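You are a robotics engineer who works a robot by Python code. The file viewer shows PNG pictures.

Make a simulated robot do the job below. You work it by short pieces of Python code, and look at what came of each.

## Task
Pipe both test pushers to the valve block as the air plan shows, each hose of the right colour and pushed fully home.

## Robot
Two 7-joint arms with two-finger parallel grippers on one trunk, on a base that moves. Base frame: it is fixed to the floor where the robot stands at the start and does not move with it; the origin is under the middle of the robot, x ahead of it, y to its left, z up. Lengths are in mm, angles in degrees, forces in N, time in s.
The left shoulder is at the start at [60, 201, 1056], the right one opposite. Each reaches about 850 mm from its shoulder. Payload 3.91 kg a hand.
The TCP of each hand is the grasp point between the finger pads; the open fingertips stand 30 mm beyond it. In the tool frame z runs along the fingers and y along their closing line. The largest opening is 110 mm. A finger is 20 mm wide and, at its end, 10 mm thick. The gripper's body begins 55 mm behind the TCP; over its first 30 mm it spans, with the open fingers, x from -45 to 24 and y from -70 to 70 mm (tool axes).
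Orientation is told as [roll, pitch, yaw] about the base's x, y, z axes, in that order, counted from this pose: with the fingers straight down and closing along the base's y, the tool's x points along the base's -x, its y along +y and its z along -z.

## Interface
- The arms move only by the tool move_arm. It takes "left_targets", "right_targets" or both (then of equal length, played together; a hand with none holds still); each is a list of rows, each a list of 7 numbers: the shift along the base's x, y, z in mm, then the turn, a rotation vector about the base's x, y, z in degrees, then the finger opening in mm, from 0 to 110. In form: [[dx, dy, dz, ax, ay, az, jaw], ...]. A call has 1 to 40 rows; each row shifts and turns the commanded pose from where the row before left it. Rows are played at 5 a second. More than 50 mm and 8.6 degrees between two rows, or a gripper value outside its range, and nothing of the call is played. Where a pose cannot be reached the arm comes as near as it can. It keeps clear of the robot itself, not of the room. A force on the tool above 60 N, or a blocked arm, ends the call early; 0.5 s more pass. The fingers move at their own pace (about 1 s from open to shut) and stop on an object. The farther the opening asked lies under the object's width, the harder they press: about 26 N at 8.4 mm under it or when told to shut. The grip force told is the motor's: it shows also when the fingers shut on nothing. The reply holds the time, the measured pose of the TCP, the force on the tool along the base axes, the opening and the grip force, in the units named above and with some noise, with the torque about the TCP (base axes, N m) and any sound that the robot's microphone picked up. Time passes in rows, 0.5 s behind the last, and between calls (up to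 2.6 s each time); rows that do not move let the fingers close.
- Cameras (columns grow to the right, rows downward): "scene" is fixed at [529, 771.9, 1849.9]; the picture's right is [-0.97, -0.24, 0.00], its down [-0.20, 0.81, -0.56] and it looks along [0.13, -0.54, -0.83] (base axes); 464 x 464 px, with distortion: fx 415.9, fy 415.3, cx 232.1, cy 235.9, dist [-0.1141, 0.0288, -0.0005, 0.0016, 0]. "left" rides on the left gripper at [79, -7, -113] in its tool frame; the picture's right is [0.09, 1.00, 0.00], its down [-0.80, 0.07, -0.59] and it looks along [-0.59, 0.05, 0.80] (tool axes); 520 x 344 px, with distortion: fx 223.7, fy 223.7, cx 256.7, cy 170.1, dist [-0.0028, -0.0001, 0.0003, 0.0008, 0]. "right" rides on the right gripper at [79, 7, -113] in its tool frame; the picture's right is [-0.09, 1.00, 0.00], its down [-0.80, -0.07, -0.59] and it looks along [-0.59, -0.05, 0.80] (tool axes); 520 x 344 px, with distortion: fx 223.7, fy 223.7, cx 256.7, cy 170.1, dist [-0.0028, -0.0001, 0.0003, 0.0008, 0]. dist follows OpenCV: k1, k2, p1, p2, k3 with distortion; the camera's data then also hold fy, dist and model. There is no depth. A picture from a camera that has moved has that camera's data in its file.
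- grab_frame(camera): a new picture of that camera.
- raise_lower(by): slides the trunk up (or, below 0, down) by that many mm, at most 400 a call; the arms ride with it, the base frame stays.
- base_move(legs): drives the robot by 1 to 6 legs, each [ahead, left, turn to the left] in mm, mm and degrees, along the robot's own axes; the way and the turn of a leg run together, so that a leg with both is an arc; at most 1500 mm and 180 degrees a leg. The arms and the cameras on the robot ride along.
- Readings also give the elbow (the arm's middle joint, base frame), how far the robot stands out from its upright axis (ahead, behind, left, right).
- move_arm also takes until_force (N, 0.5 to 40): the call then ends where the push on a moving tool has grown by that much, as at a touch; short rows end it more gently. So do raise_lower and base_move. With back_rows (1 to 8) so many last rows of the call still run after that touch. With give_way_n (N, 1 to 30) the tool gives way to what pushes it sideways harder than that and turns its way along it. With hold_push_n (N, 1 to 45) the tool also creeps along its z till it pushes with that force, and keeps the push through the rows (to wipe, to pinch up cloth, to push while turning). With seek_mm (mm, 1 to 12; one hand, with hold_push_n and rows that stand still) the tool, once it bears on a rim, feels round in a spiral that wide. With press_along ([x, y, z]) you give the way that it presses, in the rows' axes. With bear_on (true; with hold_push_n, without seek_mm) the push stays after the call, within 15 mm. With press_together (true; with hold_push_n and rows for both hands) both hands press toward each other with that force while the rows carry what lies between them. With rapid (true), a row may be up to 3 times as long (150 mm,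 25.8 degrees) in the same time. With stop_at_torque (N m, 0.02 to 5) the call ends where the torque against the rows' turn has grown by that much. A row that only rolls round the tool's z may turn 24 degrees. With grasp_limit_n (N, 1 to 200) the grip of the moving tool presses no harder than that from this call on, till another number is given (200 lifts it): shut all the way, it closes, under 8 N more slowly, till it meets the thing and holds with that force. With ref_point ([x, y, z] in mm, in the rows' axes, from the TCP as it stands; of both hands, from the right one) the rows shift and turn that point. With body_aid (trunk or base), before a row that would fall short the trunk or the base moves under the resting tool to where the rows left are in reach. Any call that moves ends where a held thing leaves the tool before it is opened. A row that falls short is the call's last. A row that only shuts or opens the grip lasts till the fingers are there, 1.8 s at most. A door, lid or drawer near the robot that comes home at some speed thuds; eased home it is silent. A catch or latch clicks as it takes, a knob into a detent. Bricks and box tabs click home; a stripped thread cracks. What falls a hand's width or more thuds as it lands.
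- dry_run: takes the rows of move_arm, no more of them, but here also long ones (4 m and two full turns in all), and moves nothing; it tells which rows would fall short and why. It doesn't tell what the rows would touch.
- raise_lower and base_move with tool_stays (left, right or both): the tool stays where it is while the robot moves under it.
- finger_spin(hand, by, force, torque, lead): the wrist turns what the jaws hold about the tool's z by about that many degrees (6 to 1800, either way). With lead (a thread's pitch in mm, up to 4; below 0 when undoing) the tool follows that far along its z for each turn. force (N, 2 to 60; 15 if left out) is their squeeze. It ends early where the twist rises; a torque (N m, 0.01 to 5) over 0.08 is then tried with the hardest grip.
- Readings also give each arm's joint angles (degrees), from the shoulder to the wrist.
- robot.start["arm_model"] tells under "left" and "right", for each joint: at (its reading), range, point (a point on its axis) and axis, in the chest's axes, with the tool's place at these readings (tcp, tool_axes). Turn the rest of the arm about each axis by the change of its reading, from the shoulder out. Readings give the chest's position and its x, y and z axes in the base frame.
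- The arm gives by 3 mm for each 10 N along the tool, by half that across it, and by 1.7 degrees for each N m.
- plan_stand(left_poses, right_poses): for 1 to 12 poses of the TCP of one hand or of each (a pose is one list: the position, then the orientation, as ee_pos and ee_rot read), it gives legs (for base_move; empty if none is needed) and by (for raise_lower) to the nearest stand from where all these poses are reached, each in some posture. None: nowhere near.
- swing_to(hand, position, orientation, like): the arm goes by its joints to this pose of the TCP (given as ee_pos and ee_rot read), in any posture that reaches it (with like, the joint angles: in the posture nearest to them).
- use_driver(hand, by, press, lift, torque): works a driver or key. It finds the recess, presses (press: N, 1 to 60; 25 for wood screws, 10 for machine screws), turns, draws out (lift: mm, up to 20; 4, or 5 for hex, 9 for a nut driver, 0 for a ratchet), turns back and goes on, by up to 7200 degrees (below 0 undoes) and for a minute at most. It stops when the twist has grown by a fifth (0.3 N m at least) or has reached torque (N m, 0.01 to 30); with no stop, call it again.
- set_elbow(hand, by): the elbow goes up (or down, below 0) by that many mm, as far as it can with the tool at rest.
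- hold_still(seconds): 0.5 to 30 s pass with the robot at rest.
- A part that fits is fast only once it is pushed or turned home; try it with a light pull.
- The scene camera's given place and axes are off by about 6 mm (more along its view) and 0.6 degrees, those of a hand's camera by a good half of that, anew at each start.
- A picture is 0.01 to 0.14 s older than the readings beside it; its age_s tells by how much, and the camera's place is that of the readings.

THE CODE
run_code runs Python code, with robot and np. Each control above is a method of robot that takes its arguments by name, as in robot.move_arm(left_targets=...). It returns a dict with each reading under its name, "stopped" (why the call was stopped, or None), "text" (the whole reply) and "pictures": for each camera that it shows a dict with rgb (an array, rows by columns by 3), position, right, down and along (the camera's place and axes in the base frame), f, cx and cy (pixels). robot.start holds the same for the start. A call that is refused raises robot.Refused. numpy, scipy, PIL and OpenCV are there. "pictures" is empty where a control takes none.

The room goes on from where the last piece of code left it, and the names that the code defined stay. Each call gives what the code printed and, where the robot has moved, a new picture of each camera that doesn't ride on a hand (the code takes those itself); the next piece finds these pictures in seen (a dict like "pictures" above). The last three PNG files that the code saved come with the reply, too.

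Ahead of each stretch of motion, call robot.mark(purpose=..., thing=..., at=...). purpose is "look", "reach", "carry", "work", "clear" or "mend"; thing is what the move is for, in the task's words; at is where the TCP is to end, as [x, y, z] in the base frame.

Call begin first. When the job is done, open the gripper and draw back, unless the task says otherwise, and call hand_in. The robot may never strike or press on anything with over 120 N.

Request:
begin()

```text
The code runs in /workdir/runs/start0.
time: 0.0
left_ee_pos: [351.3, 137.4, 1244.0]
left_ee_rot: [0.1, 0.1, 0.0]
left_ft_force: [-0.7, -0.3, 0.3]
left_wrist_torque: [-0.01, -0.01, -0.02]
left_gripper_width: 109.9
left_gripper_force: 0.0
left_joint angles: [-34.4, 6.4, -0.6, 81.4, -16.9, 103.1, 31.5]
left_elbow: [88.3, 298.6, 1380.0]
right_ee_pos: [347.8, -145.7, 1157.5]
right_ee_rot: [0.0, 0.1, 0.0]
right_ft_force: [0.0, -0.7, -0.6]
right_wrist_torque: [0.01, -0.01, -0.04]
right_gripper_width: 110.1
right_gripper_force: 0.1
right_joint angles: [-21.2, 3.8, 8.0, 98.8, -18.0, 87.7, 31.6]
right_elbow: [79.5, -310.3, 1378.1]
trunk travel left (down, up): [-500.0, 90.0]
robot x, y, heading: [4.7, 2.5, 0.3]
stands out: [403.0, 287.0, 374.0, 384.0]
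chest position: [0.7, -0.4, 1056.8]
chest axes: [[1.0, 0.0, -0.0011], [0.0, 1.0, 0.0], [0.0011, 0.0, 1.0]]
at 0 s; pictures: scene
```

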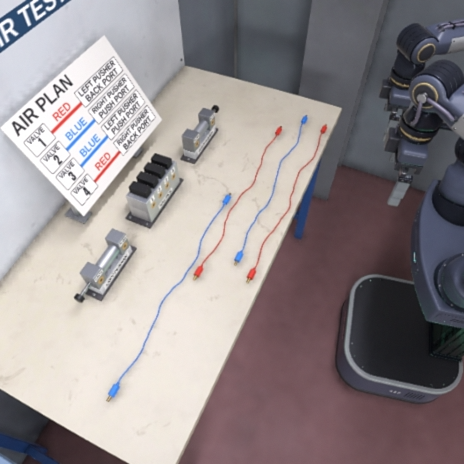

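```python
from PIL import Image
import json
print({k:v for k,v in robot.start.items() if k not in('pictures','text')})
def save(p,name,scale=2,box=None):
    im=Image.fromarray(p['rgb'])
    if box: im=im.crop(box)
    im=im.resize((int(im.width*scale),int(im.height*scale)),Image.LANCZOS); im.save(name)
S0=robot.start['pictures']['scene']
print({k:v for k,v in S0.items() if k!='rgb'})
L=robot.grab_frame(camera='left'); R=robot.grab_frame(camera='right')
print(L.keys())
save(S0,'s.png',3)
save(L['pictures']['left'],'l.png',2);save(R['pictures']['right'],'r.png',2)
```

```text
{'stopped': None, 'time': 0.0, 'left_ee_pos': [351.3, 137.4, 1244.0], 'left_ee_rot': [0.1, 0.1, 0.0], 'left_ft_force': [-0.7, -0.3, 0.3], 'left_wrist_torque': [-0.01, -0.01, -0.02], 'left_gripper_width': 109.9, 'left_gripper_force': 0.0, 'left_joint angles': [-34.4, 6.4, -0.6, 81.4, -16.9, 103.1, 31.5], 'left_elbow': [88.3, 298.6, 1380.0], 'right_ee_pos': [347.8, -145.7, 1157.5], 'right_ee_rot': [0.0, 0.1, 0.0], 'right_ft_force': [0.0, -0.7, -0.6], 'right_wrist_torque': [0.01, -0.01, -0.04], 'right_gripper_width': 110.1, 'right_gripper_force': 0.1, 'right_joint angles': [-21.2, 3.8, 8.0, 98.8, -18.0, 87.7, 31.6], 'right_elbow': [79.5, -310.3, 1378.1], 'trunk travel left (down, up)': [-500.0, 90.0], 'robot x, y, heading': [4.7, 2.5, 0.3], 'stands out': [403.0, 287.0, 374.0, 384.0], 'chest position': [0.7, -0.4, 1056.8], 'chest axes': [[1.0, 0.0, -0.0011], [0.0, 1.0, 0.0], [0.0011, 0.0, 1.0]], 'arm_model': {'left': {'at': [-34.44, 6.41, -0.62, 81.42, -16.93, 103.08, 31.54], 'range': [[-129.0, 129.0], [-84.0, 118.0], [-147.0, 147.0], [2.0, 152.0], [-164.0, 164.0], [-115.0, 115.0], [-172.0, 172.0]], 'point': [[59.0, 146.3, -150.9], [58.8, 201.5, 0.3], [68.0, 230.0, 97.1], [89.6, 296.6, 323.2], [172.4, 245.7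, 345.9], [348.5, 137.7, 394.1], [348.6, 137.6, 324.1]], 'axis': [[-0.001, 0.3429, 0.9394], [0.5659, 0.7747, -0.2822], [-0.091, -0.2815, -0.9553], [0.5569, 0.7808, -0.2832], [-0.8299, 0.5095, -0.2273], [0.5231, 0.8523, 0.0005], [-0.0011, 0.0001, 1.0]], 'slides': [False, False, False, False, False, False, False], 'tcp': [348.7, 137.6, 189.1], 'tool_axes': [[-1.0, 0.0, -0.0011], [0.0, 1.0, -0.0001], [0.0011, -0.0001, -1.0]]}, 'right': {'at': [-21.17, 3.8, 8.0, 98.81, -17.95, 87.67, 31.56], 'range': [[-129.0, 129.0], [-84.0, 118.0], [-147.0, 147.0], [2.0, 152.0], [-164.0, 164.0], [-115.0, 115.0], [-172.0, 172.0]], 'point': [[59.0, -146.2, -150.9], [58.8, -201.4, 0.3], [65.0, -233.8, 96.2], [79.3, -309.4, 319.9], [164.3, -257.2, 315.9], [345.0, -146.2, 307.5], [345.0, -146.2, 237.5]], 'axis': [[0.001, 0.3429, -0.9394], [-0.3616, 0.876, 0.3193], [0.0607, -0.3196, 0.9456], [-0.4876, 0.8171, 0.3075], [0.8514, 0.523, -0.0398], [-0.5234, 0.8521, -0.0005], [0.0011, 0.0001, -1.0]], 'slides': [False, False, False, False, False, False, False], 'tcp': [345.2, -146.2, 102.5], 'tool_axes': [[-1.0, -0.0001, -0.0011], [-0.0001, 1.0, 0.0001], [0.0011, 0.0001, -1.0]]}}}
{'position': array([ 529. ,  771.9, 1849.9]), 'right': array([-0.9709, -0.2395,  0.    ]), 'down': array([-0.1993,  0.8077, -0.555 ]), 'along': array([ 0.1329, -0.5388, -0.8319]), 'f': 415.9, 'cx': 232.1, 'cy': 235.9, 'fy': 415.3, 'dist': array([-0.1141,  0.0288, -0.0005,  0.0016,  0.    ]), 'model': 'radial', 'age_s': 0.03}
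dict_keys(['stopped', 'text', 'taken', 'pictures'])
at 0 s; pictures: s.png, l.png, r.png
```

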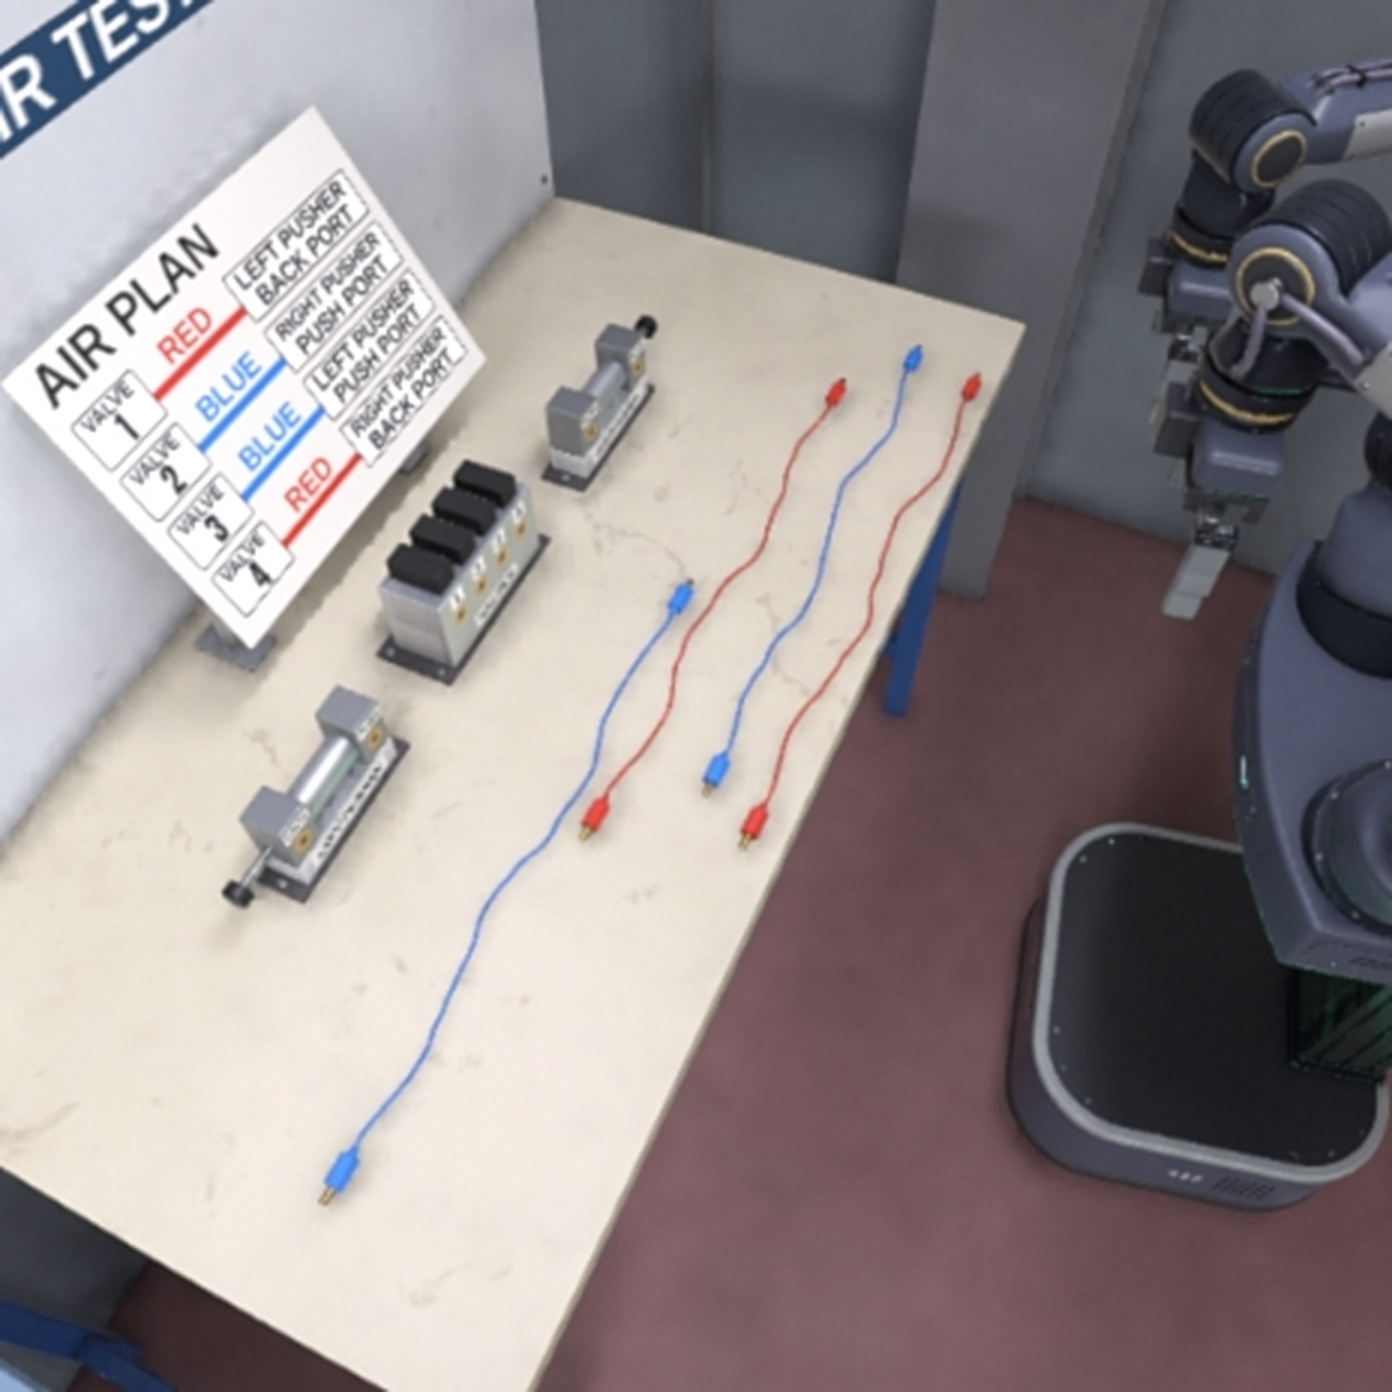

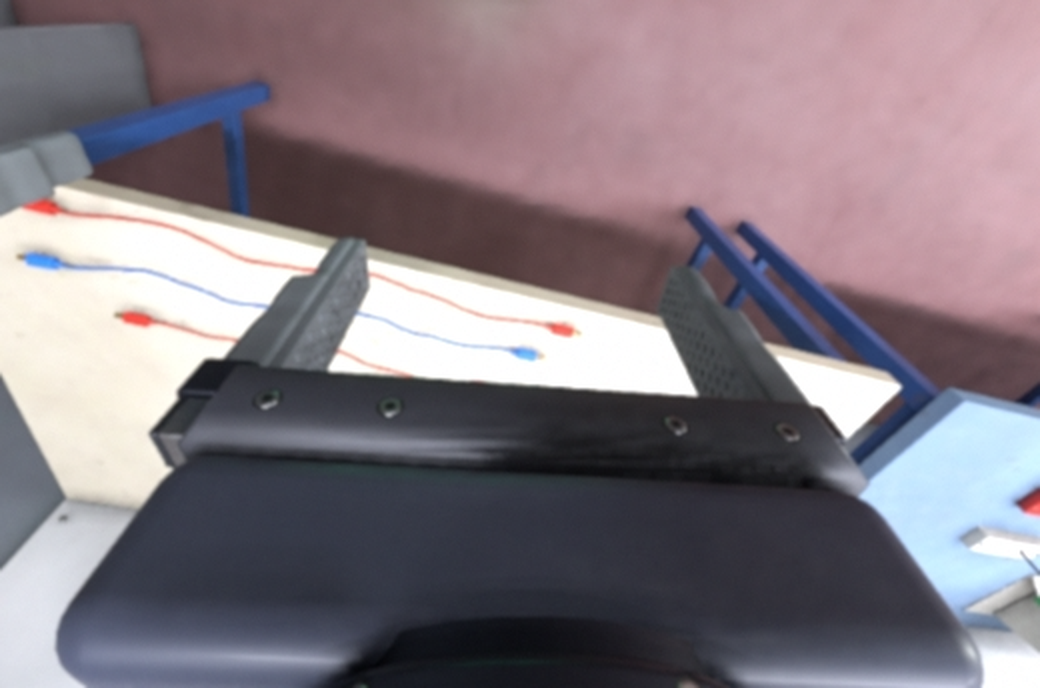

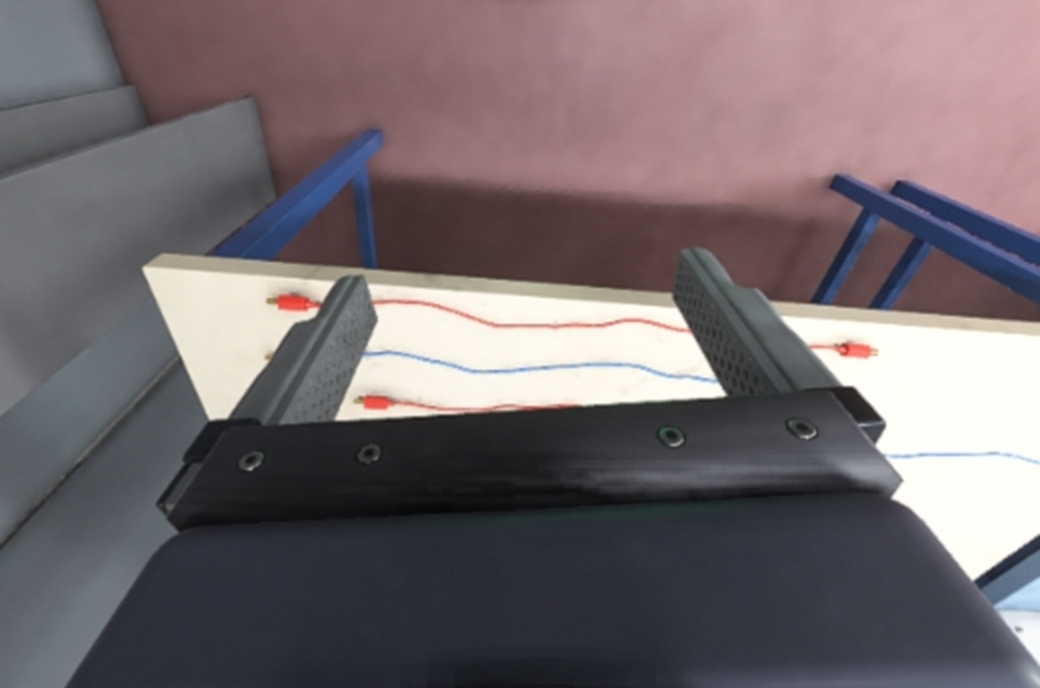

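```python
import cv2
from scipy.spatial.transform import Rotation as Rot
np.set_printoptions(precision=1,suppress=True,linewidth=160)
L0=L['pictures']['left'];R0=R['pictures']['right']
def KK(p): return np.array([[p['f'],0,p['cx']],[0,p.get('fy',p['f']),p['cy']],[0,0,1.]])
def ray(p,uv):
    n=cv2.undistortPoints(np.array([[uv]],float),KK(p),np.array(p['dist'],float))[0,0]
    d=n[0]*np.array(p['right'])+n[1]*np.array(p['down'])+np.array(p['along'])
    return np.array(p['position'],float),d/np.linalg.norm(d)
def proj(p,X):
    X=np.atleast_2d(np.array(X,float))-p['position']
    C=np.stack([X@p['right'],X@p['down'],X@p['along']],1)
    return cv2.projectPoints(C,np.zeros(3),np.zeros(3),KK(p),np.array(p['dist'],float))[0][:,0]
def tri(obs):
    A=np.zeros((3,3));b=np.zeros(3);rs=[]
    for p,uv in obs:
        o,d=ray(p,uv);M=np.eye(3)-np.outer(d,d);A+=M;b+=M@o;rs.append((o,M))
    X=np.linalg.solve(A,b)
    return X,[float(round(np.linalg.norm(M@(X-o)),1)) for o,M in rs]
def onz(p,uv,z):
    o,d=ray(p,uv);return o+d*(z-o[2])/d[2]
def blobs(p,col,minA=8):
    im=p['rgb'].astype(float);r,g,b=im[...,0],im[...,1],im[...,2]
    m=((r-np.maximum(g,b))>80) if col=='r' else ((b-r)>100)
    m2=cv2.morphologyEx(m.astype(np.uint8),cv2.MORPH_OPEN,np.ones((3,3),np.uint8))
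    n,lab,st,c=cv2.connectedComponentsWithStats(m2)
    return [(c[i].round(1).tolist(),int(st[i,4])) for i in range(1,n) if st[i,4]>=minA]
for n,p in (('S',S0),('L',L0),('R',R0)):
    print(n,blobs(p,'r'),blobs(p,'b'))
save(S0,'a.png',8,(110,130,210,240));save(S0,'b.png',8,(60,215,150,315));save(S0,'c.png',10,(165,90,235,175))
```

```text
S [([66.4, 117.4], 139), ([323.6, 128.6], 21), ([278.0, 131.0], 27), ([111.0, 161.0], 9), ([106.0, 167.0], 9), ([101.0, 173.0], 9), ([198.6, 270.5], 57), ([251.4, 273.1], 53)] [([303.6, 120.1], 17), ([226.4, 199.3], 35), ([238.7, 255.8], 39), ([114.0, 389.5], 72)]
L [([21.8, 103.3], 84), ([68.0, 159.1], 80), ([280.4, 164.4], 48), ([516.5, 252.5], 50)] [([20.8, 130.2], 86), ([262.5, 176.5], 28)]
R [([146.9, 151.2], 114), ([427.1, 174.7], 81), ([187.7, 201.0], 76)] []
at 0 s; pictures: a.png, b.png, c.png
```

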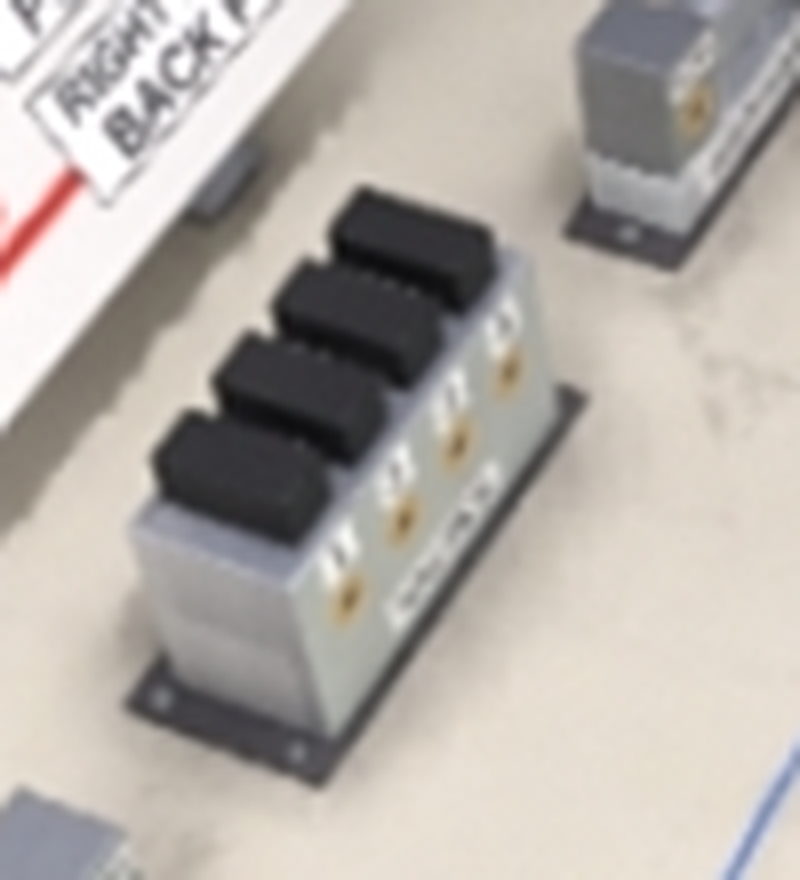

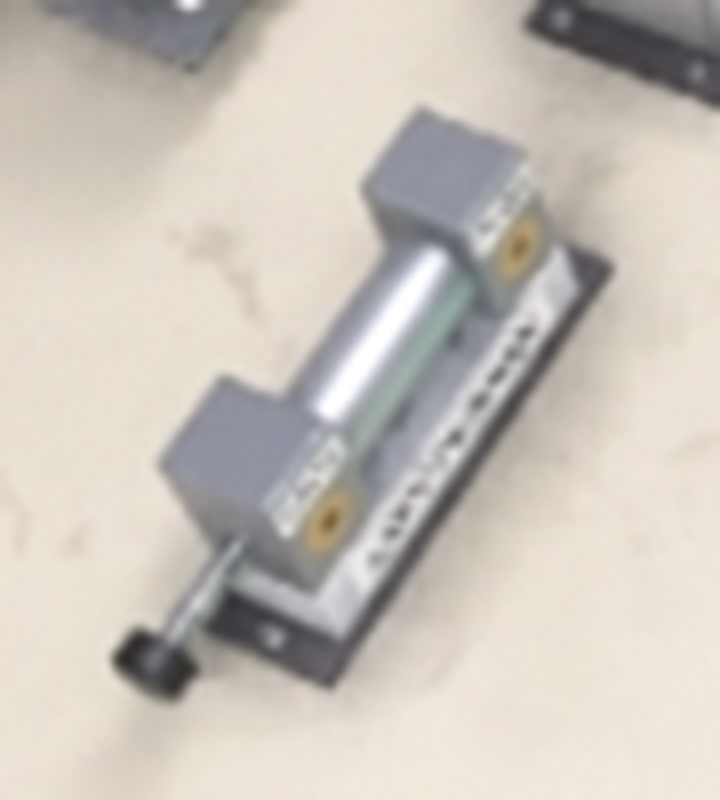

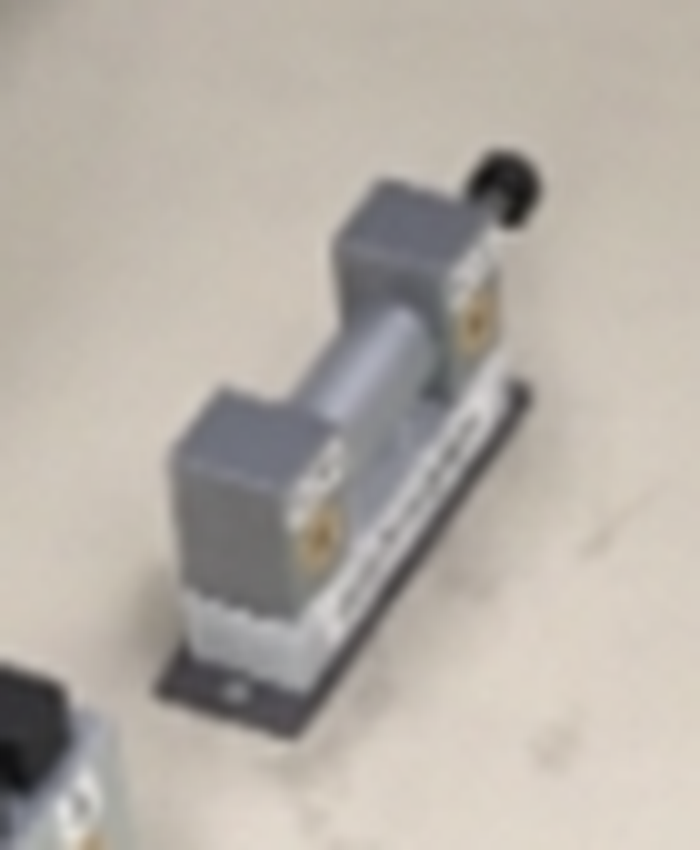

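```python
print(tri([(S0,(323.6,128.6)),(L0,(21.8,103.3)),(R0,(146.9,151.2))]))
print(tri([(S0,(278,131)),(L0,(68,159.1)),(R0,(187.7,201))]))
print(tri([(S0,(251.4,273.1)),(L0,(280.4,164.4)),(R0,(427.1,174.7))]))
print(tri([(S0,(303.6,120.1)),(L0,(20.8,130.2))]))
print(tri([(S0,(238.7,255.8)),(L0,(262.5,176.5))]))
print('corner',tri([(S0,(341,108)),(R0,(71.5,133))]))
for z in (840,860):
  print(z)
  for n,uv in dict(r1a=(323.6,128.6),r1b=(251.4,273.1),b1a=(303.6,120.1),b1b=(238.7,255.8),r2a=(278,131),r2b=(198.6,270.5),b2a=(226.4,199.3),b2b=(114,389.5),c1=(341,108),c2=(177,463),c3=(185,66),
   vbase1=(110+320/8,130+785/8),vbase2=(110+587/8,130+398/8),lb1=(60+333/8,215+688/8),lb2=(60+613/8,215+268/8),rb1=(165+29.5,90+74),rb2=(165+53.3,90+39.5)).items():
    print(n,onz(S0,uv,z))
```

```text
(array([ 489.6, -382.1,  870.4]), [7.4, 3.5, 7.2])
(array([ 641.1, -340.4,  864.7]), [8.9, 2.3, 6.7])
(array([614.4, 226.8, 856.6]), [8.9, 4.7, 5.6])
(array([ 559.3, -410. ,  869.6]), [5.8, 5.8])
(array([658.5, 181.8, 853.7]), [6.1, 6.1])
corner (array([ 436.9, -519.2,  865.4]), [7.3, 7.3])
840
r1a [ 483.4 -409.3  840. ]
r1b [609.1 225.  840. ]
b1a [ 559.6 -436.5  840. ]
b1b [656.  179.2 840. ]
r2a [ 639.8 -355.6  840. ]
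r2b [752.8 252.1 840. ]
b2a [740.3 -10.7 840. ]
b2b [858.9 614.9 840. ]
c1 [ 432.2 -541.3  840. ]
c2 [664.4 730.4 840. ]
c3 [1082.  -655.4  840. ]
vbase1 [933.9 149.3 840. ]
vbase2 [895. -56. 840.]
lb1 [979.6 405.5 840. ]
lb2 [947.  226.2 840. ]
rb1 [ 880.3 -131.   840. ]
rb2 [ 847.1 -312.2  840. ]
860
r1a [ 484.3 -385.9  860. ]
r1b [607.5 235.8 860. ]
b1a [ 559.  -412.6  860. ]
b1b [653.5 190.9 860. ]
r2a [ 637.6 -333.3  860. ]
r2b [748.4 262.4 860. ]
b2a [736.1   4.8 860. ]
b2b [852.4 618.  860. ]
c1 [ 434.1 -515.2  860. ]
c2 [661.7 731.2 860. ]
c3 [1071.  -627.2  860. ]
vbase1 [925.9 161.6 860. ]
vbase2 [887.7 -39.6 860. ]
lb1 [970.7 412.8 860. ]
lb2 [938.7 237.  860. ]
rb1 [ 873.3 -113.1  860. ]
rb2 [ 840.8 -290.7  860. ]
at 0 s; pictures: none, as the robot has not moved
```

```python
def grab(cam,n=4):
    ps=[robot.grab_frame(camera=cam)['pictures'][cam] for i in range(n)]
    p=dict(ps[-1]); p['rgb']=np.mean([q['rgb'].astype(float) for q in ps],0).round().astype(np.uint8)
    for k in('position','right','down','along'): p[k]=np.mean([q[k] for q in ps],0)
    return p
S0=grab('scene',8);L0=grab('left',6);R0=grab('right',6)
save(R0,'a.png',10,(120,125,220,215))
save(S0,'b.png',14,(95,370,135,410))
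save(S0,'c.png',5,(0,30,170,220))
th=np.radians(-10.4);eu=np.array([np.cos(th),np.sin(th),0]);ev=np.array([-np.sin(th),np.cos(th),0]);ez=np.array([0,0,1.])
T=np.stack([eu,ev,ez])
def onu(p,uv,u):
    o,d=ray(p,uv);return o+d*(u-o@eu)/(d@eu)
for uv in [(110+349/8,130+600/8),(110+403/8,130+520/8),(110+457/8,130+445/8),(110+510/8,130+371/8),(60+330/8,215+520/8),(60+518/8,215+248/8),(165+32,90+54),(165+47.7,90+32.2),(110+293/8,130+585/8),(110+328/8,130+487/8)]:
    print(T@onu(S0,(uv[0]-.5,uv[1]-.5),890))
print(T@onz(S0,(247/3,645/3),950),T@onz(S0,(247/3,645/3),1000))
print(R0['position'],L0['position'],robot.grab_frame(camera='left')['text'])
```

```text
[890.  277.8 910.8]
[890.  238.4 912.2]
[890.  198.4 911.5]
[890.  157.8 911. ]
[890.  545.8 912.2]
[890.  432.1 912.1]
[890.    4.  909.8]
[ 890.  -111.5  909.3]
[890.  304.1 950. ]
[890.  274.1 969.8]
[1029.8  413.2  950. ] [ 993.7  437.7 1000. ]
[ 269.8 -140.  1270.4] [ 273.4  128.9 1357.7] taken
at 0 s; pictures: a.png, b.png, c.png
```

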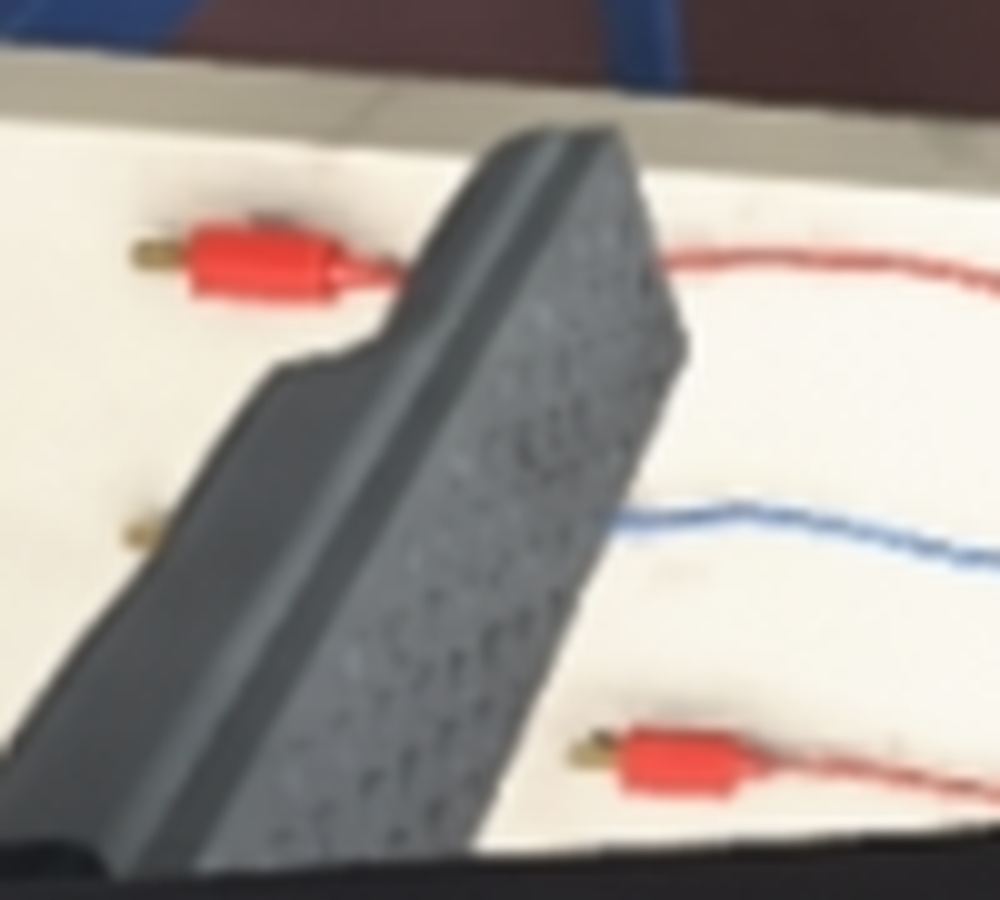

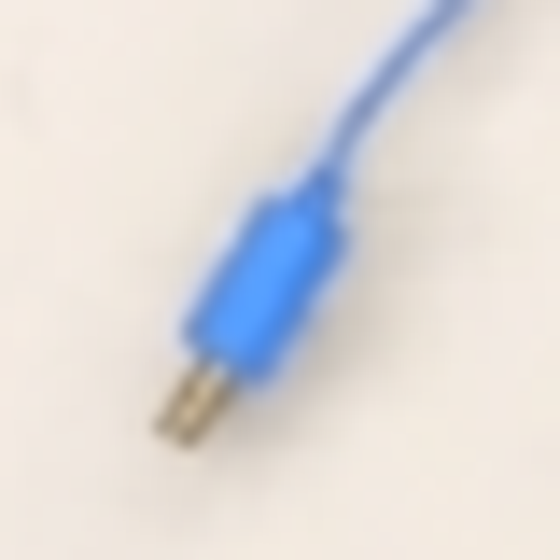

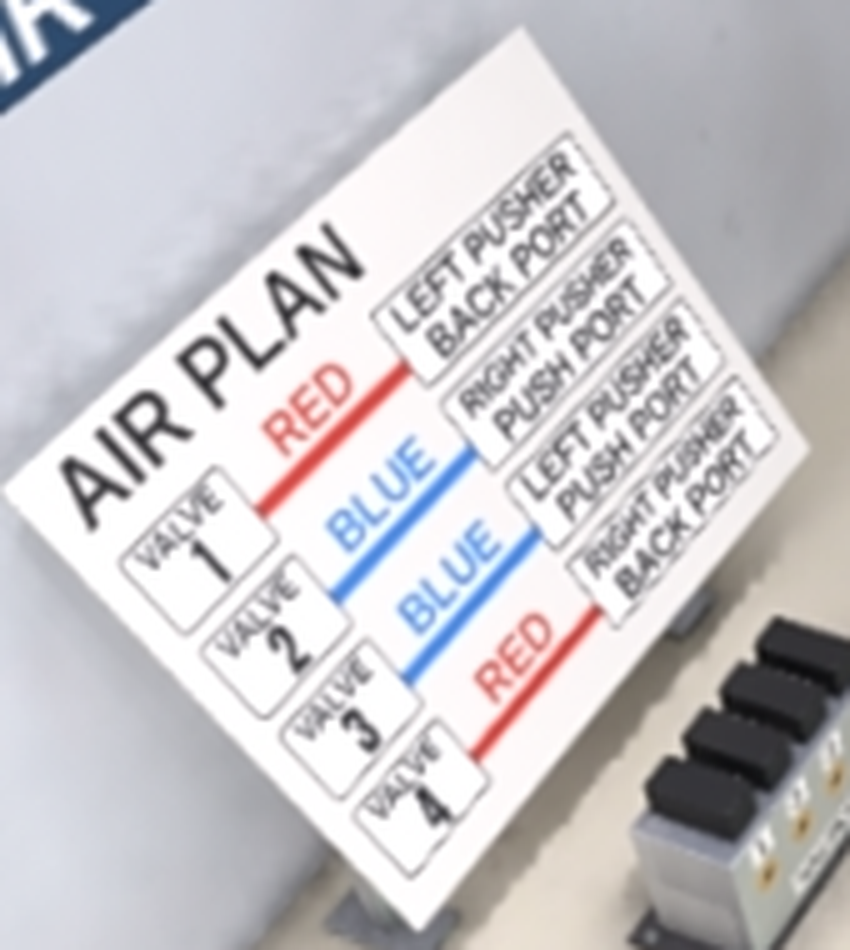

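```python
from scipy.optimize import least_squares
AM=robot.start['arm_model']
def fk(h,q):
    m=AM[h];Rr=np.eye(3);t=np.zeros(3);pts=[]
    for i in range(7):
        a=np.array(m['axis'][i]);a=a/np.linalg.norm(a);p=np.array(m['point'][i])
        pts.append(Rr@p+t)
        Ri=Rot.from_rotvec(a*np.radians(q[i]-m['at'][i])).as_matrix()
        t=t+Rr@(p-Ri@p);Rr=Rr@Ri
    return Rr@np.array(m['tcp'])+t,Rr@np.array(m['tool_axes']).T,pts
D0=np.diag([-1.,1,-1])
def Rm(rpy): return Rot.from_euler('xyz',rpy,degrees=True).as_matrix()@D0
def rpy(M): return Rot.from_matrix(M@D0).as_euler('xyz',degrees=True)
def ik(h,p,M,q0):
    rg=np.array(AM[h]['range']);mid=rg.mean(1);half=(rg[:,1]-rg[:,0])/2
    def f(q):
        P,Q,_=fk(h,q)
        return np.r_[P-p,Rot.from_matrix(Q@M.T).as_rotvec()*300,(q-q0)*0.004,((q-mid)/half)**5*1.0]
    s=least_squares(f,np.clip(q0,rg[:,0]+1,rg[:,1]-1),bounds=(rg[:,0],rg[:,1]))
    return s.x,np.linalg.norm(s.fun[:6])
TILT=20
def tcp_for(g,yaw,tilt=TILT):
    M=Rm([0,-tilt,yaw]);return np.array(g)-M[:,2]*22,M
print(Rm([0,-20,0]))
for bu in (210,240):
  B=np.array([bu,220,1100.])
  print('base u',bu)
  for h,seq in (('left',[((729,761,860),90),((865,432,911),0),((690,391,860),90),((865,546,911),0),((609,303,860),90),((865,238,911),0),((556,339,860),90),((865,158,911),0)]),
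              ('right',[((725,134,860),-90),((865,198,911),0),((689,-218,860),-90),((865,278,911),0),((625,-310,860),-90),((865,4,911),0),((547,-298,860),-90),((865,-111,911),0)])):
    q=np.array(AM[h]['at'])
    for g,yaw in seq:
        p,M=tcp_for(g,yaw);q,e=ik(h,p-B,M,q);print(h,g,q.round(),round(e,1),fk(h,q)[2][3].round())
```

```text
[[-0.9  0.   0.3]
 [ 0.   1.   0. ]
 [-0.3  0.  -0.9]]
base u 210
left (729, 761, 860) [ 12.  53. -32.  71. -15.  41.  72.] 0.0 [324. 323. 172.]
left (865, 432, 911) [ -1.  52.  -2.  74. -30.  37.  18.] 0.0 [325. 269. 198.]
left (690, 391, 860) [-43.  64. -46.  96.   2.  41. 103.] 0.0 [280.  56. 210.]
left (865, 546, 911) [  7.  50.  -9.  70. -12.  37.  -7.] 0.0 [316. 304. 194.]
left (609, 303, 860) [-65.  71. -52. 106.  22.  43. 102.] 0.0 [192. -33. 204.]
left (865, 238, 911) [-33.  67. -29.  64.   1.  40.  20.] 0.0 [318.  86. 184.]
left (556, 339, 860) [-71.  70. -56. 119.  32.  36.  91.] 0.0 [161. -43. 210.]
left (865, 158, 911) [-42.  77. -38.  53.  13.  48.  22.] 0.0 [304.  23. 149.]
right (725, 134, 860) [-44.  70. -38.  81.  -1.  52. 114.] 0.0 [288. -36. 186.]
right (865, 198, 911) [-25.  64. -13.  65. -21.  41.  32.] 0.0 [ 333. -131.  185.]
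right (689, -218, 860) [-10.  53. -48.  92.  -2.  31.  73.] 0.0 [ 324. -225.  208.]
right (865, 278, 911) [-35.  72. -20.  54. -10.  47.  33.] 0.0 [324. -64. 159.]
right (625, -310, 860) [  0.  48. -51.  96.   6.  25.  52.] 0.0 [ 311. -280.  212.]
right (865, 4, 911) [-10.  53. -19.  74.  -7.  34.   3.] 0.0 [ 325. -225.  207.]
right (547, -298, 860) [ -2.  43. -57. 111.  17.  15.  37.] 0.0 [ 289. -278.  235.]
right (865, -111, 911) [ -0.  52. -24.  69.   7.  37. -19.] 0.0 [ 325. -271.  197.]
base u 240
left (729, 761, 860) [ 10.  50. -35.  78. -14.  36.  71.] 0.0 [314. 320. 188.]
left (865, 432, 911) [ -2.  48.  -4.  82. -30.  33.  20.] 0.0 [309. 269. 217.]
left (690, 391, 860) [-47.  63. -47. 103.   4.  38. 102.] 0.0 [264.  47. 220.]
left (865, 546, 911) [  7.  46. -10.  78. -13.  33.  -6.] 0.0 [299. 308. 213.]
left (609, 303, 860) [-69.  70. -51. 111.  23.  40. 102.] 0.0 [172. -36. 212.]
left (865, 238, 911) [-36.  63. -28.  73.  -1.  36.  22.] 0.0 [303.  87. 205.]
left (556, 339, 860) [-74.  69. -54. 124.  32.  33.  93.] 0.0 [144. -40. 220.]
left (865, 158, 911) [-45.  73. -36.  63.  11.  43.  24.] 0.0 [287.  22. 174.]
right (725, 134, 860) [-48.  68. -41.  88.   2.  49. 113.] 0.0 [268. -24. 197.]
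right (865, 198, 911) [-28.  60. -15.  74. -21.  37.  34.] 0.0 [ 317. -128.  206.]
right (689, -218, 860) [-12.  51. -50.  99.  -1.  27.  71.] 0.0 [ 315. -223.  219.]
right (865, 278, 911) [-38.  69. -21.  63. -11.  42.  35.] 0.0 [307. -63. 183.]
right (625, -310, 860) [  1.  45. -51. 101.   4.  21.  52.] 0.0 [ 298. -287.  223.]
right (865, 4, 911) [-11.  49. -19.  82. -11.  30.   6.] 0.0 [ 309. -232.  225.]
right (547, -298, 860) [  0.  39. -56. 116.  13.  11.  37.] 0.0 [ 273. -292.  246.]
right (865, -111, 911) [  1.  47. -21.  78.   2.  33. -17.] 0.0 [ 306. -283.  216.]
at 0 s; pictures: none, as the robot has not moved
```

```python
import pickle
PICS={'S0':S0,'L0':L0,'R0':R0}
READ={'L0':robot.start,'R0':robot.start}
def show(r):
    for k in r:
        if k in('pictures','text','chest axes'):continue
        print(k,r[k])
robot.mark(purpose='reach',thing='blue hose',at=[635,245,1244])
r=robot.base_move(legs=[[250,194,-10.7]])
print(r['text'])
last=r
L1=grab('left');R1=grab('right');PICS.update(L1=L1,R1=R1);READ.update(L1=r,R1=r)
save(L1,'l.png',2);save(R1,'r.png',2)
```

```text
time: 2.5
left_ee_pos: [638.3, 244.8, 1243.1]
left_ee_rot: [0.1, 0.2, -10.2]
left_ft_force: [0.1, 0.7, 0.4]
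left_wrist_torque: [0.02, 0.0, 0.0]
left_gripper_width: 109.9
left_gripper_force: 0.0
left_joint angles: [-34.4, 6.5, -0.6, 81.4, -16.9, 103.1, 31.5]
left_elbow: [408.8, 447.5, 1379.2]
right_ee_pos: [583.7, -34.1, 1157.5]
right_ee_rot: [0.0, 0.2, -10.3]
right_ft_force: [-0.1, -0.4, 1.4]
right_wrist_torque: [0.01, 0.01, 0.01]
right_gripper_width: 110.1
right_gripper_force: 0.1
right_joint angles: [-21.1, 3.8, 8.0, 98.8, -17.9, 87.7, 31.5]
right_elbow: [292.1, -147.5, 1377.7]
trunk travel left (down, up): [-500.0, 90.0]
robot x, y, heading: [267.7, 171.8, -10.3]
stands out: [404.0, 287.0, 374.0, 383.0]
chest position: [269.2, 171.9, 1056.0]
chest axes: [[0.9842, -0.1771, -0.0013], [0.1771, 0.9842, 0.0], [0.0013, -0.0002, 1.0]]
at 2 s; pictures: scene, l.png, r.png
```

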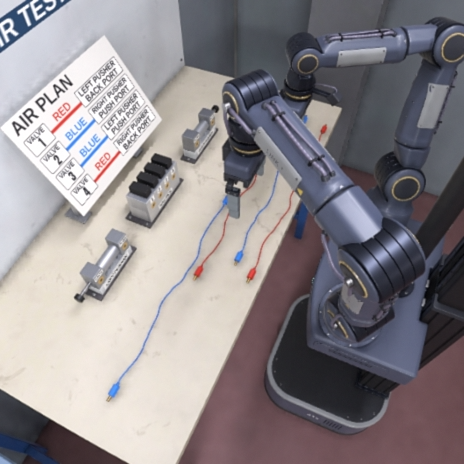

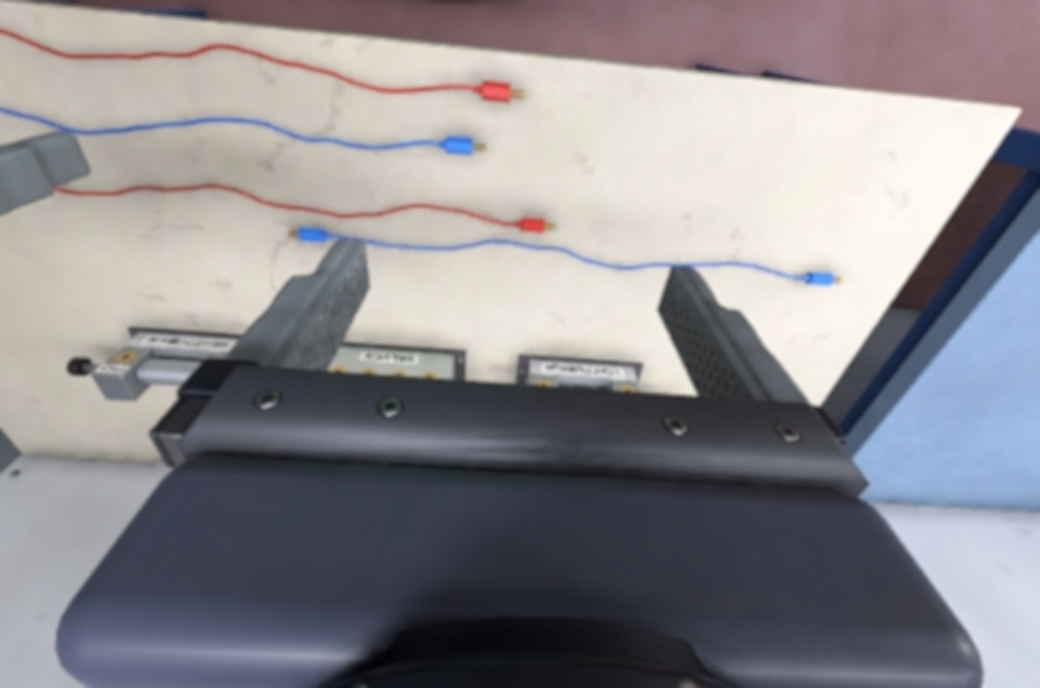

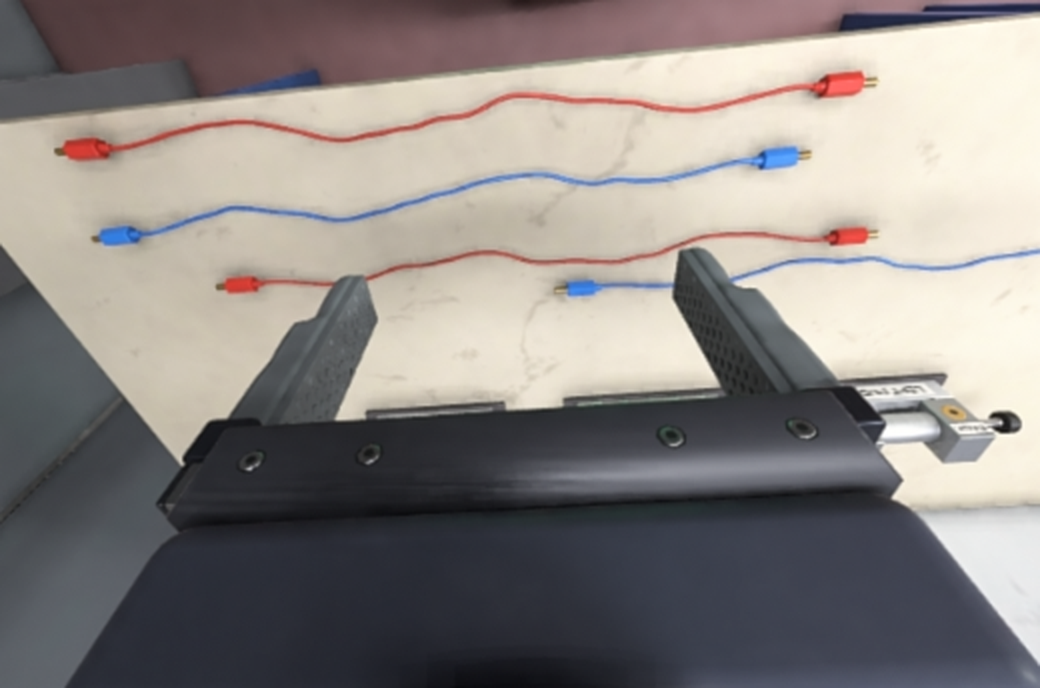

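```python
def savef(p,name,scale,box=None):
    im=Image.fromarray(p['rgb'])
    if box: im=im.crop(box)
    im=im.resize((int(im.width*scale),int(im.height*scale)),Image.BICUBIC).rotate(180); im.save(name)
savef(R1,'a.png',10,(415,175,520,240)); savef(L1,'b.png',4,(20,150,330,210))
for n,p in (('L',L1),('R',R1)):
    print(n,blobs(p,'r'),blobs(p,'b'))
save(R1,'c.png',10,(365,25,450,130))
```

```text
L [([246.8, 45.0], 124), ([265.6, 112.1], 69)] [([228.3, 72.0], 92), ([155.8, 117.0], 61), ([409.6, 139.0], 55)]
R [([419.4, 41.8], 252), ([42.8, 74.2], 203), ([424.3, 117.7], 136), ([120.7, 142.0], 111)] [([388.4, 78.5], 162), ([59.4, 117.6], 122), ([291.0, 143.7], 82)]
at 2 s; pictures: a.png, b.png, c.png
```

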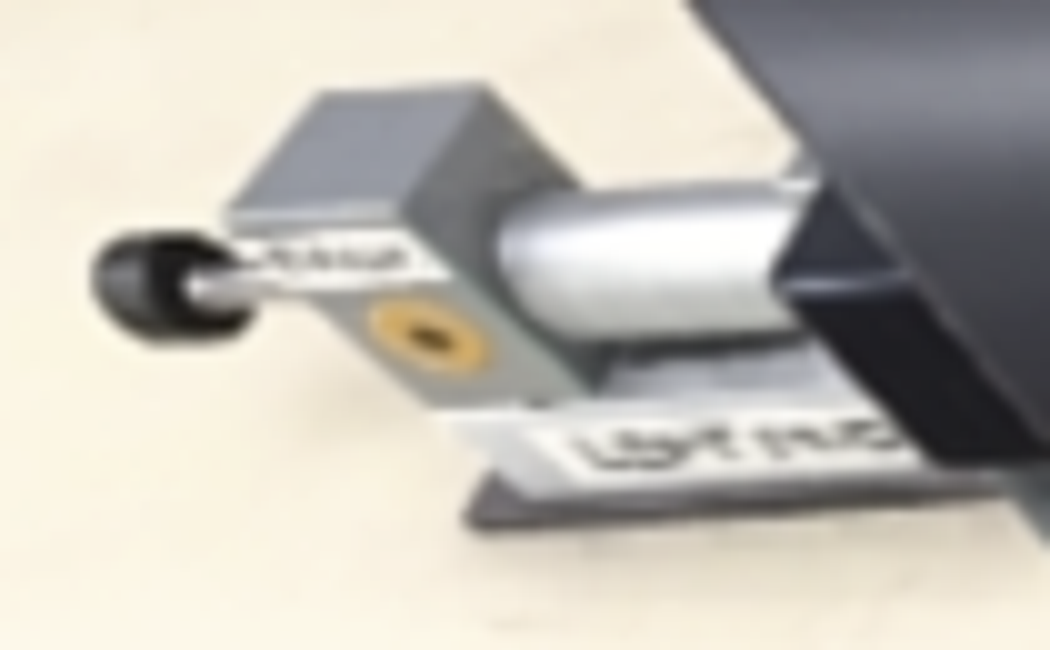

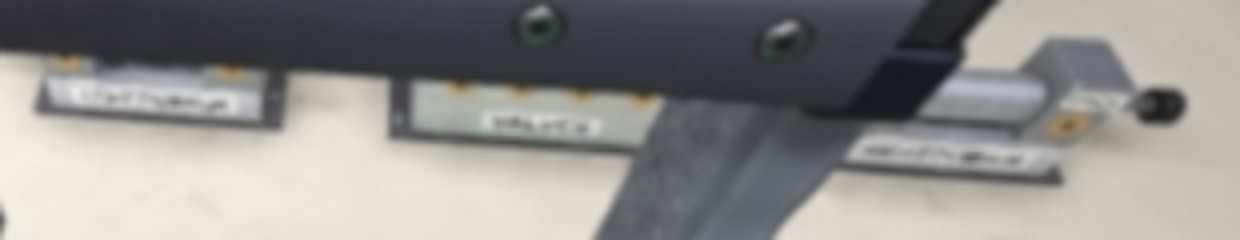

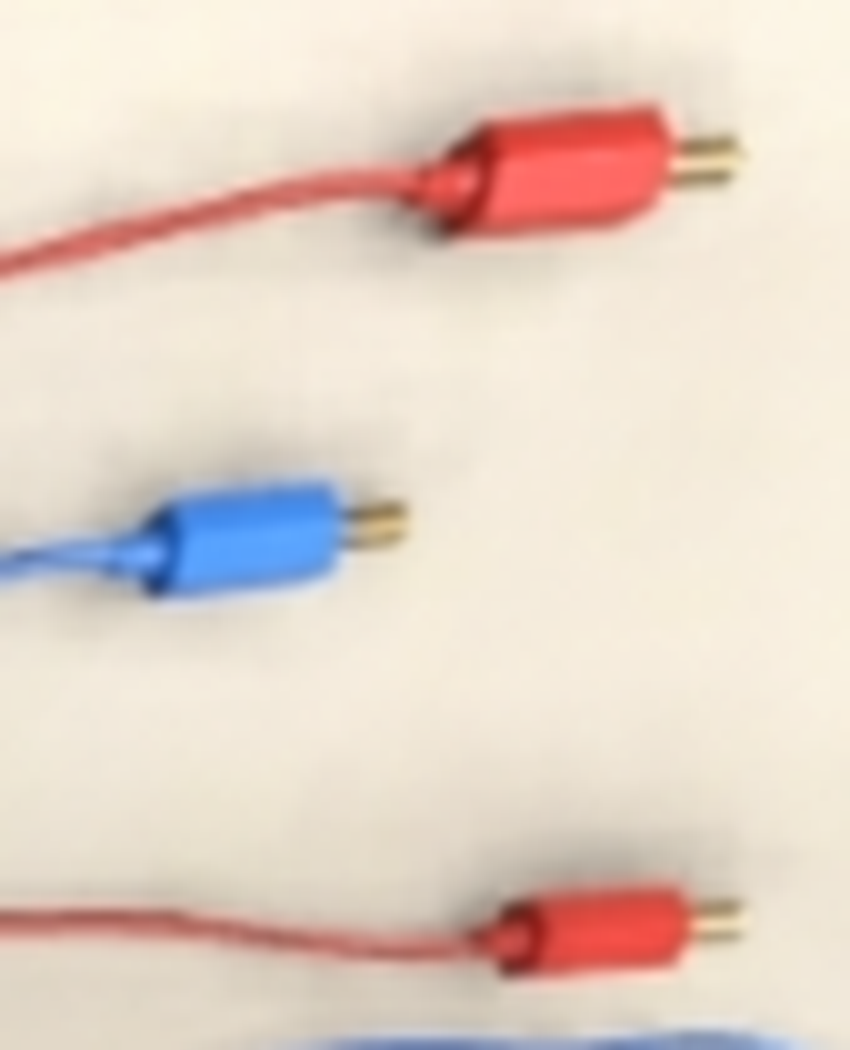

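```python
OBS={ # name: {pic:uv}
'r1a':{'S0':(323.6,128.6),'L0':(21.8,103.3),'R0':(146.9,151.2),'R1':(42.8,74.2)},
'r1b':{'S0':(251.4,273.1),'L0':(280.4,164.4),'R0':(427.1,174.7),'L1':(246.8,45.0),'R1':(419.4,41.8)},
'b1a':{'S0':(303.6,120.1),'L0':(20.8,130.2),'R1':(59.4,117.6)},
'b1b':{'S0':(238.7,255.8),'L0':(262.5,176.5),'L1':(228.3,72.0),'R1':(388.4,78.5)},
'r2a':{'S0':(278,131),'L0':(68,159.1),'R0':(187.7,201),'R1':(120.7,142.0)},
'r2b':{'S0':(198.6,270.5),'L1':(265.6,112.1),'R1':(424.3,117.7)},
'b2a':{'S0':(226.4,199.3),'L1':(155.8,117.0),'R1':(291.0,143.7)},
'b2b':{'S0':(114,389.5),'L1':(409.6,139.0)},
'LB':{'S0':(60+330/8-.5,215+520/8-.5),'R1':(520-43-.5,240-33.8-.5)},
'RB':{'S0':(165+47.7-.5,90+32.2-.5),'L1':(330-1068/4-.5,210-124/4-.5)},
}
CAL={'S':np.zeros(6),'L':np.zeros(6),'R':np.zeros(6)}
def corr(p,c):
    A=np.stack([p['right'],p['down'],p['along']],1);U,_,V=np.linalg.svd(A);A=U@V
    q=dict(p);q['position']=p['position']+A@c[:3];B=A@Rot.from_rotvec(np.radians(c[3:])).as_matrix()
    q['right'],q['down'],q['along']=B[:,0],B[:,1],B[:,2];return q
def bundle(OBS,extra=None,verbose=True):
    names=list(OBS);pn=sorted({k for o in OBS.values() for k in o})
    X0=[tri([(corr(PICS[k],CAL[k[0]]),uv) for k,uv in OBS[n].items()])[0] for n in names]
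    def un(x):
        cal={c:x[6*i:6*i+6] for i,c in enumerate('SLR')}
        pe={k:x[18+6*i:24+6*i] for i,k in enumerate(pn)}
        X={n:x[18+6*len(pn)+3*i:][:3] for i,n in enumerate(names)}
        return cal,pe,X
    def f(x):
        cal,pe,X=un(x);res=[]
        P={k:corr(PICS[k],cal[k[0]]+pe[k]) for k in pn}
        for k in pn:
            ns=[n for n in names if k in OBS[n]]
            res+=list(((proj(P[k],[X[n] for n in ns])-np.array([OBS[n][k] for n in ns]))/0.6).ravel())
            res+=list(pe[k]/np.array([.3,.3,.3,.06,.06,.06]))
        res+=list(cal['S']/np.array([5,5,8,.5,.5,.5]))
        for c in 'LR':res+=list(cal[c]/np.array([2.5,2.5,3,.3,.3,.3]))
        if extra: res+=list(extra(cal,X))
        return np.array(res)
    s=least_squares(f,np.r_[CAL['S'],CAL['L'],CAL['R'],np.zeros(6*len(pn)),np.ravel(X0)],loss='soft_l1',f_scale=2)
    cal,pe,X=un(s.x)
    if verbose:
        print('cost',s.cost,len(s.fun),{k:v.round(2).tolist() for k,v in cal.items()})
        for n in names: print(n,T@X[n],{k:(proj(corr(PICS[k],cal[k[0]]+pe[k]),X[n])[0]-uv).round(1).tolist() for k,uv in OBS[n].items()})
    return cal,X
PL=['r1a','r1b','b1a','b1b','r2a','r2b','b2a','b2b']
def ex(cal,X):
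    z=np.array([X[n][2] for n in PL]);return (z-z.mean())/0.7
cal,X=bundle(OBS,ex)
```

```text
cost 10.841055175343996 120 {'S': [-2.01, -1.43, -1.61, 0.31, -0.44, -0.06], 'L': [0.39, 1.1, -1.4, -0.08, 0.05, -0.04], 'R': [-0.68, -1.58, 1.52, 0.09, 0.02, 0.04]}
r1a [ 564.2 -302.2  855. ] {'S0': [-0.5, 0.7], 'L0': [-1.5, -0.6], 'R0': [0.0, 0.1], 'R1': [0.8, -0.0]}
r1b [569.5 334.4 854.6] {'S0': [-0.0, -0.3], 'L0': [0.4, 0.2], 'R0': [-0.5, 0.1], 'L1': [-0.2, 0.1], 'R1': [0.3, -0.3]}
b1a [ 643.  -323.9  854.6] {'S0': [0.4, -0.6], 'L0': [0.6, 0.1], 'R1': [-0.3, 0.0]}
b1b [623.5 298.7 854.7] {'S0': [-0.0, -0.1], 'L0': [0.4, 0.3], 'L1': [-0.2, -0.0], 'R1': [-0.1, -0.1]}
r2a [ 706.1 -227.9  854.7] {'S0': [0.2, -0.2], 'L0': [0.7, 0.1], 'R0': [-0.1, -0.1], 'R1': [-0.3, 0.1]}
r2b [704.4 387.9 854.7] {'S0': [-0.1, 0.1], 'L1': [-0.2, 0.0], 'R1': [0.1, -0.1]}
b2a [740.7 128.6 854.8] {'S0': [0.0, -0.0], 'L1': [0.2, -0.1], 'R1': [-0.1, 0.1]}
b2b [740.4 760.9 854.8] {'S0': [-0.0, 0.1], 'L1': [-0.2, -0.0]}
LB [908.  542.3 905.9] {'S0': [0.0, 0.0], 'R1': [-0.0, 0.0]}
RB [ 906.9 -115.2  912.7] {'S0': [-0.1, 0.2], 'L1': [-0.1, 0.1]}
at 2 s; pictures: none, as the robot has not moved
```

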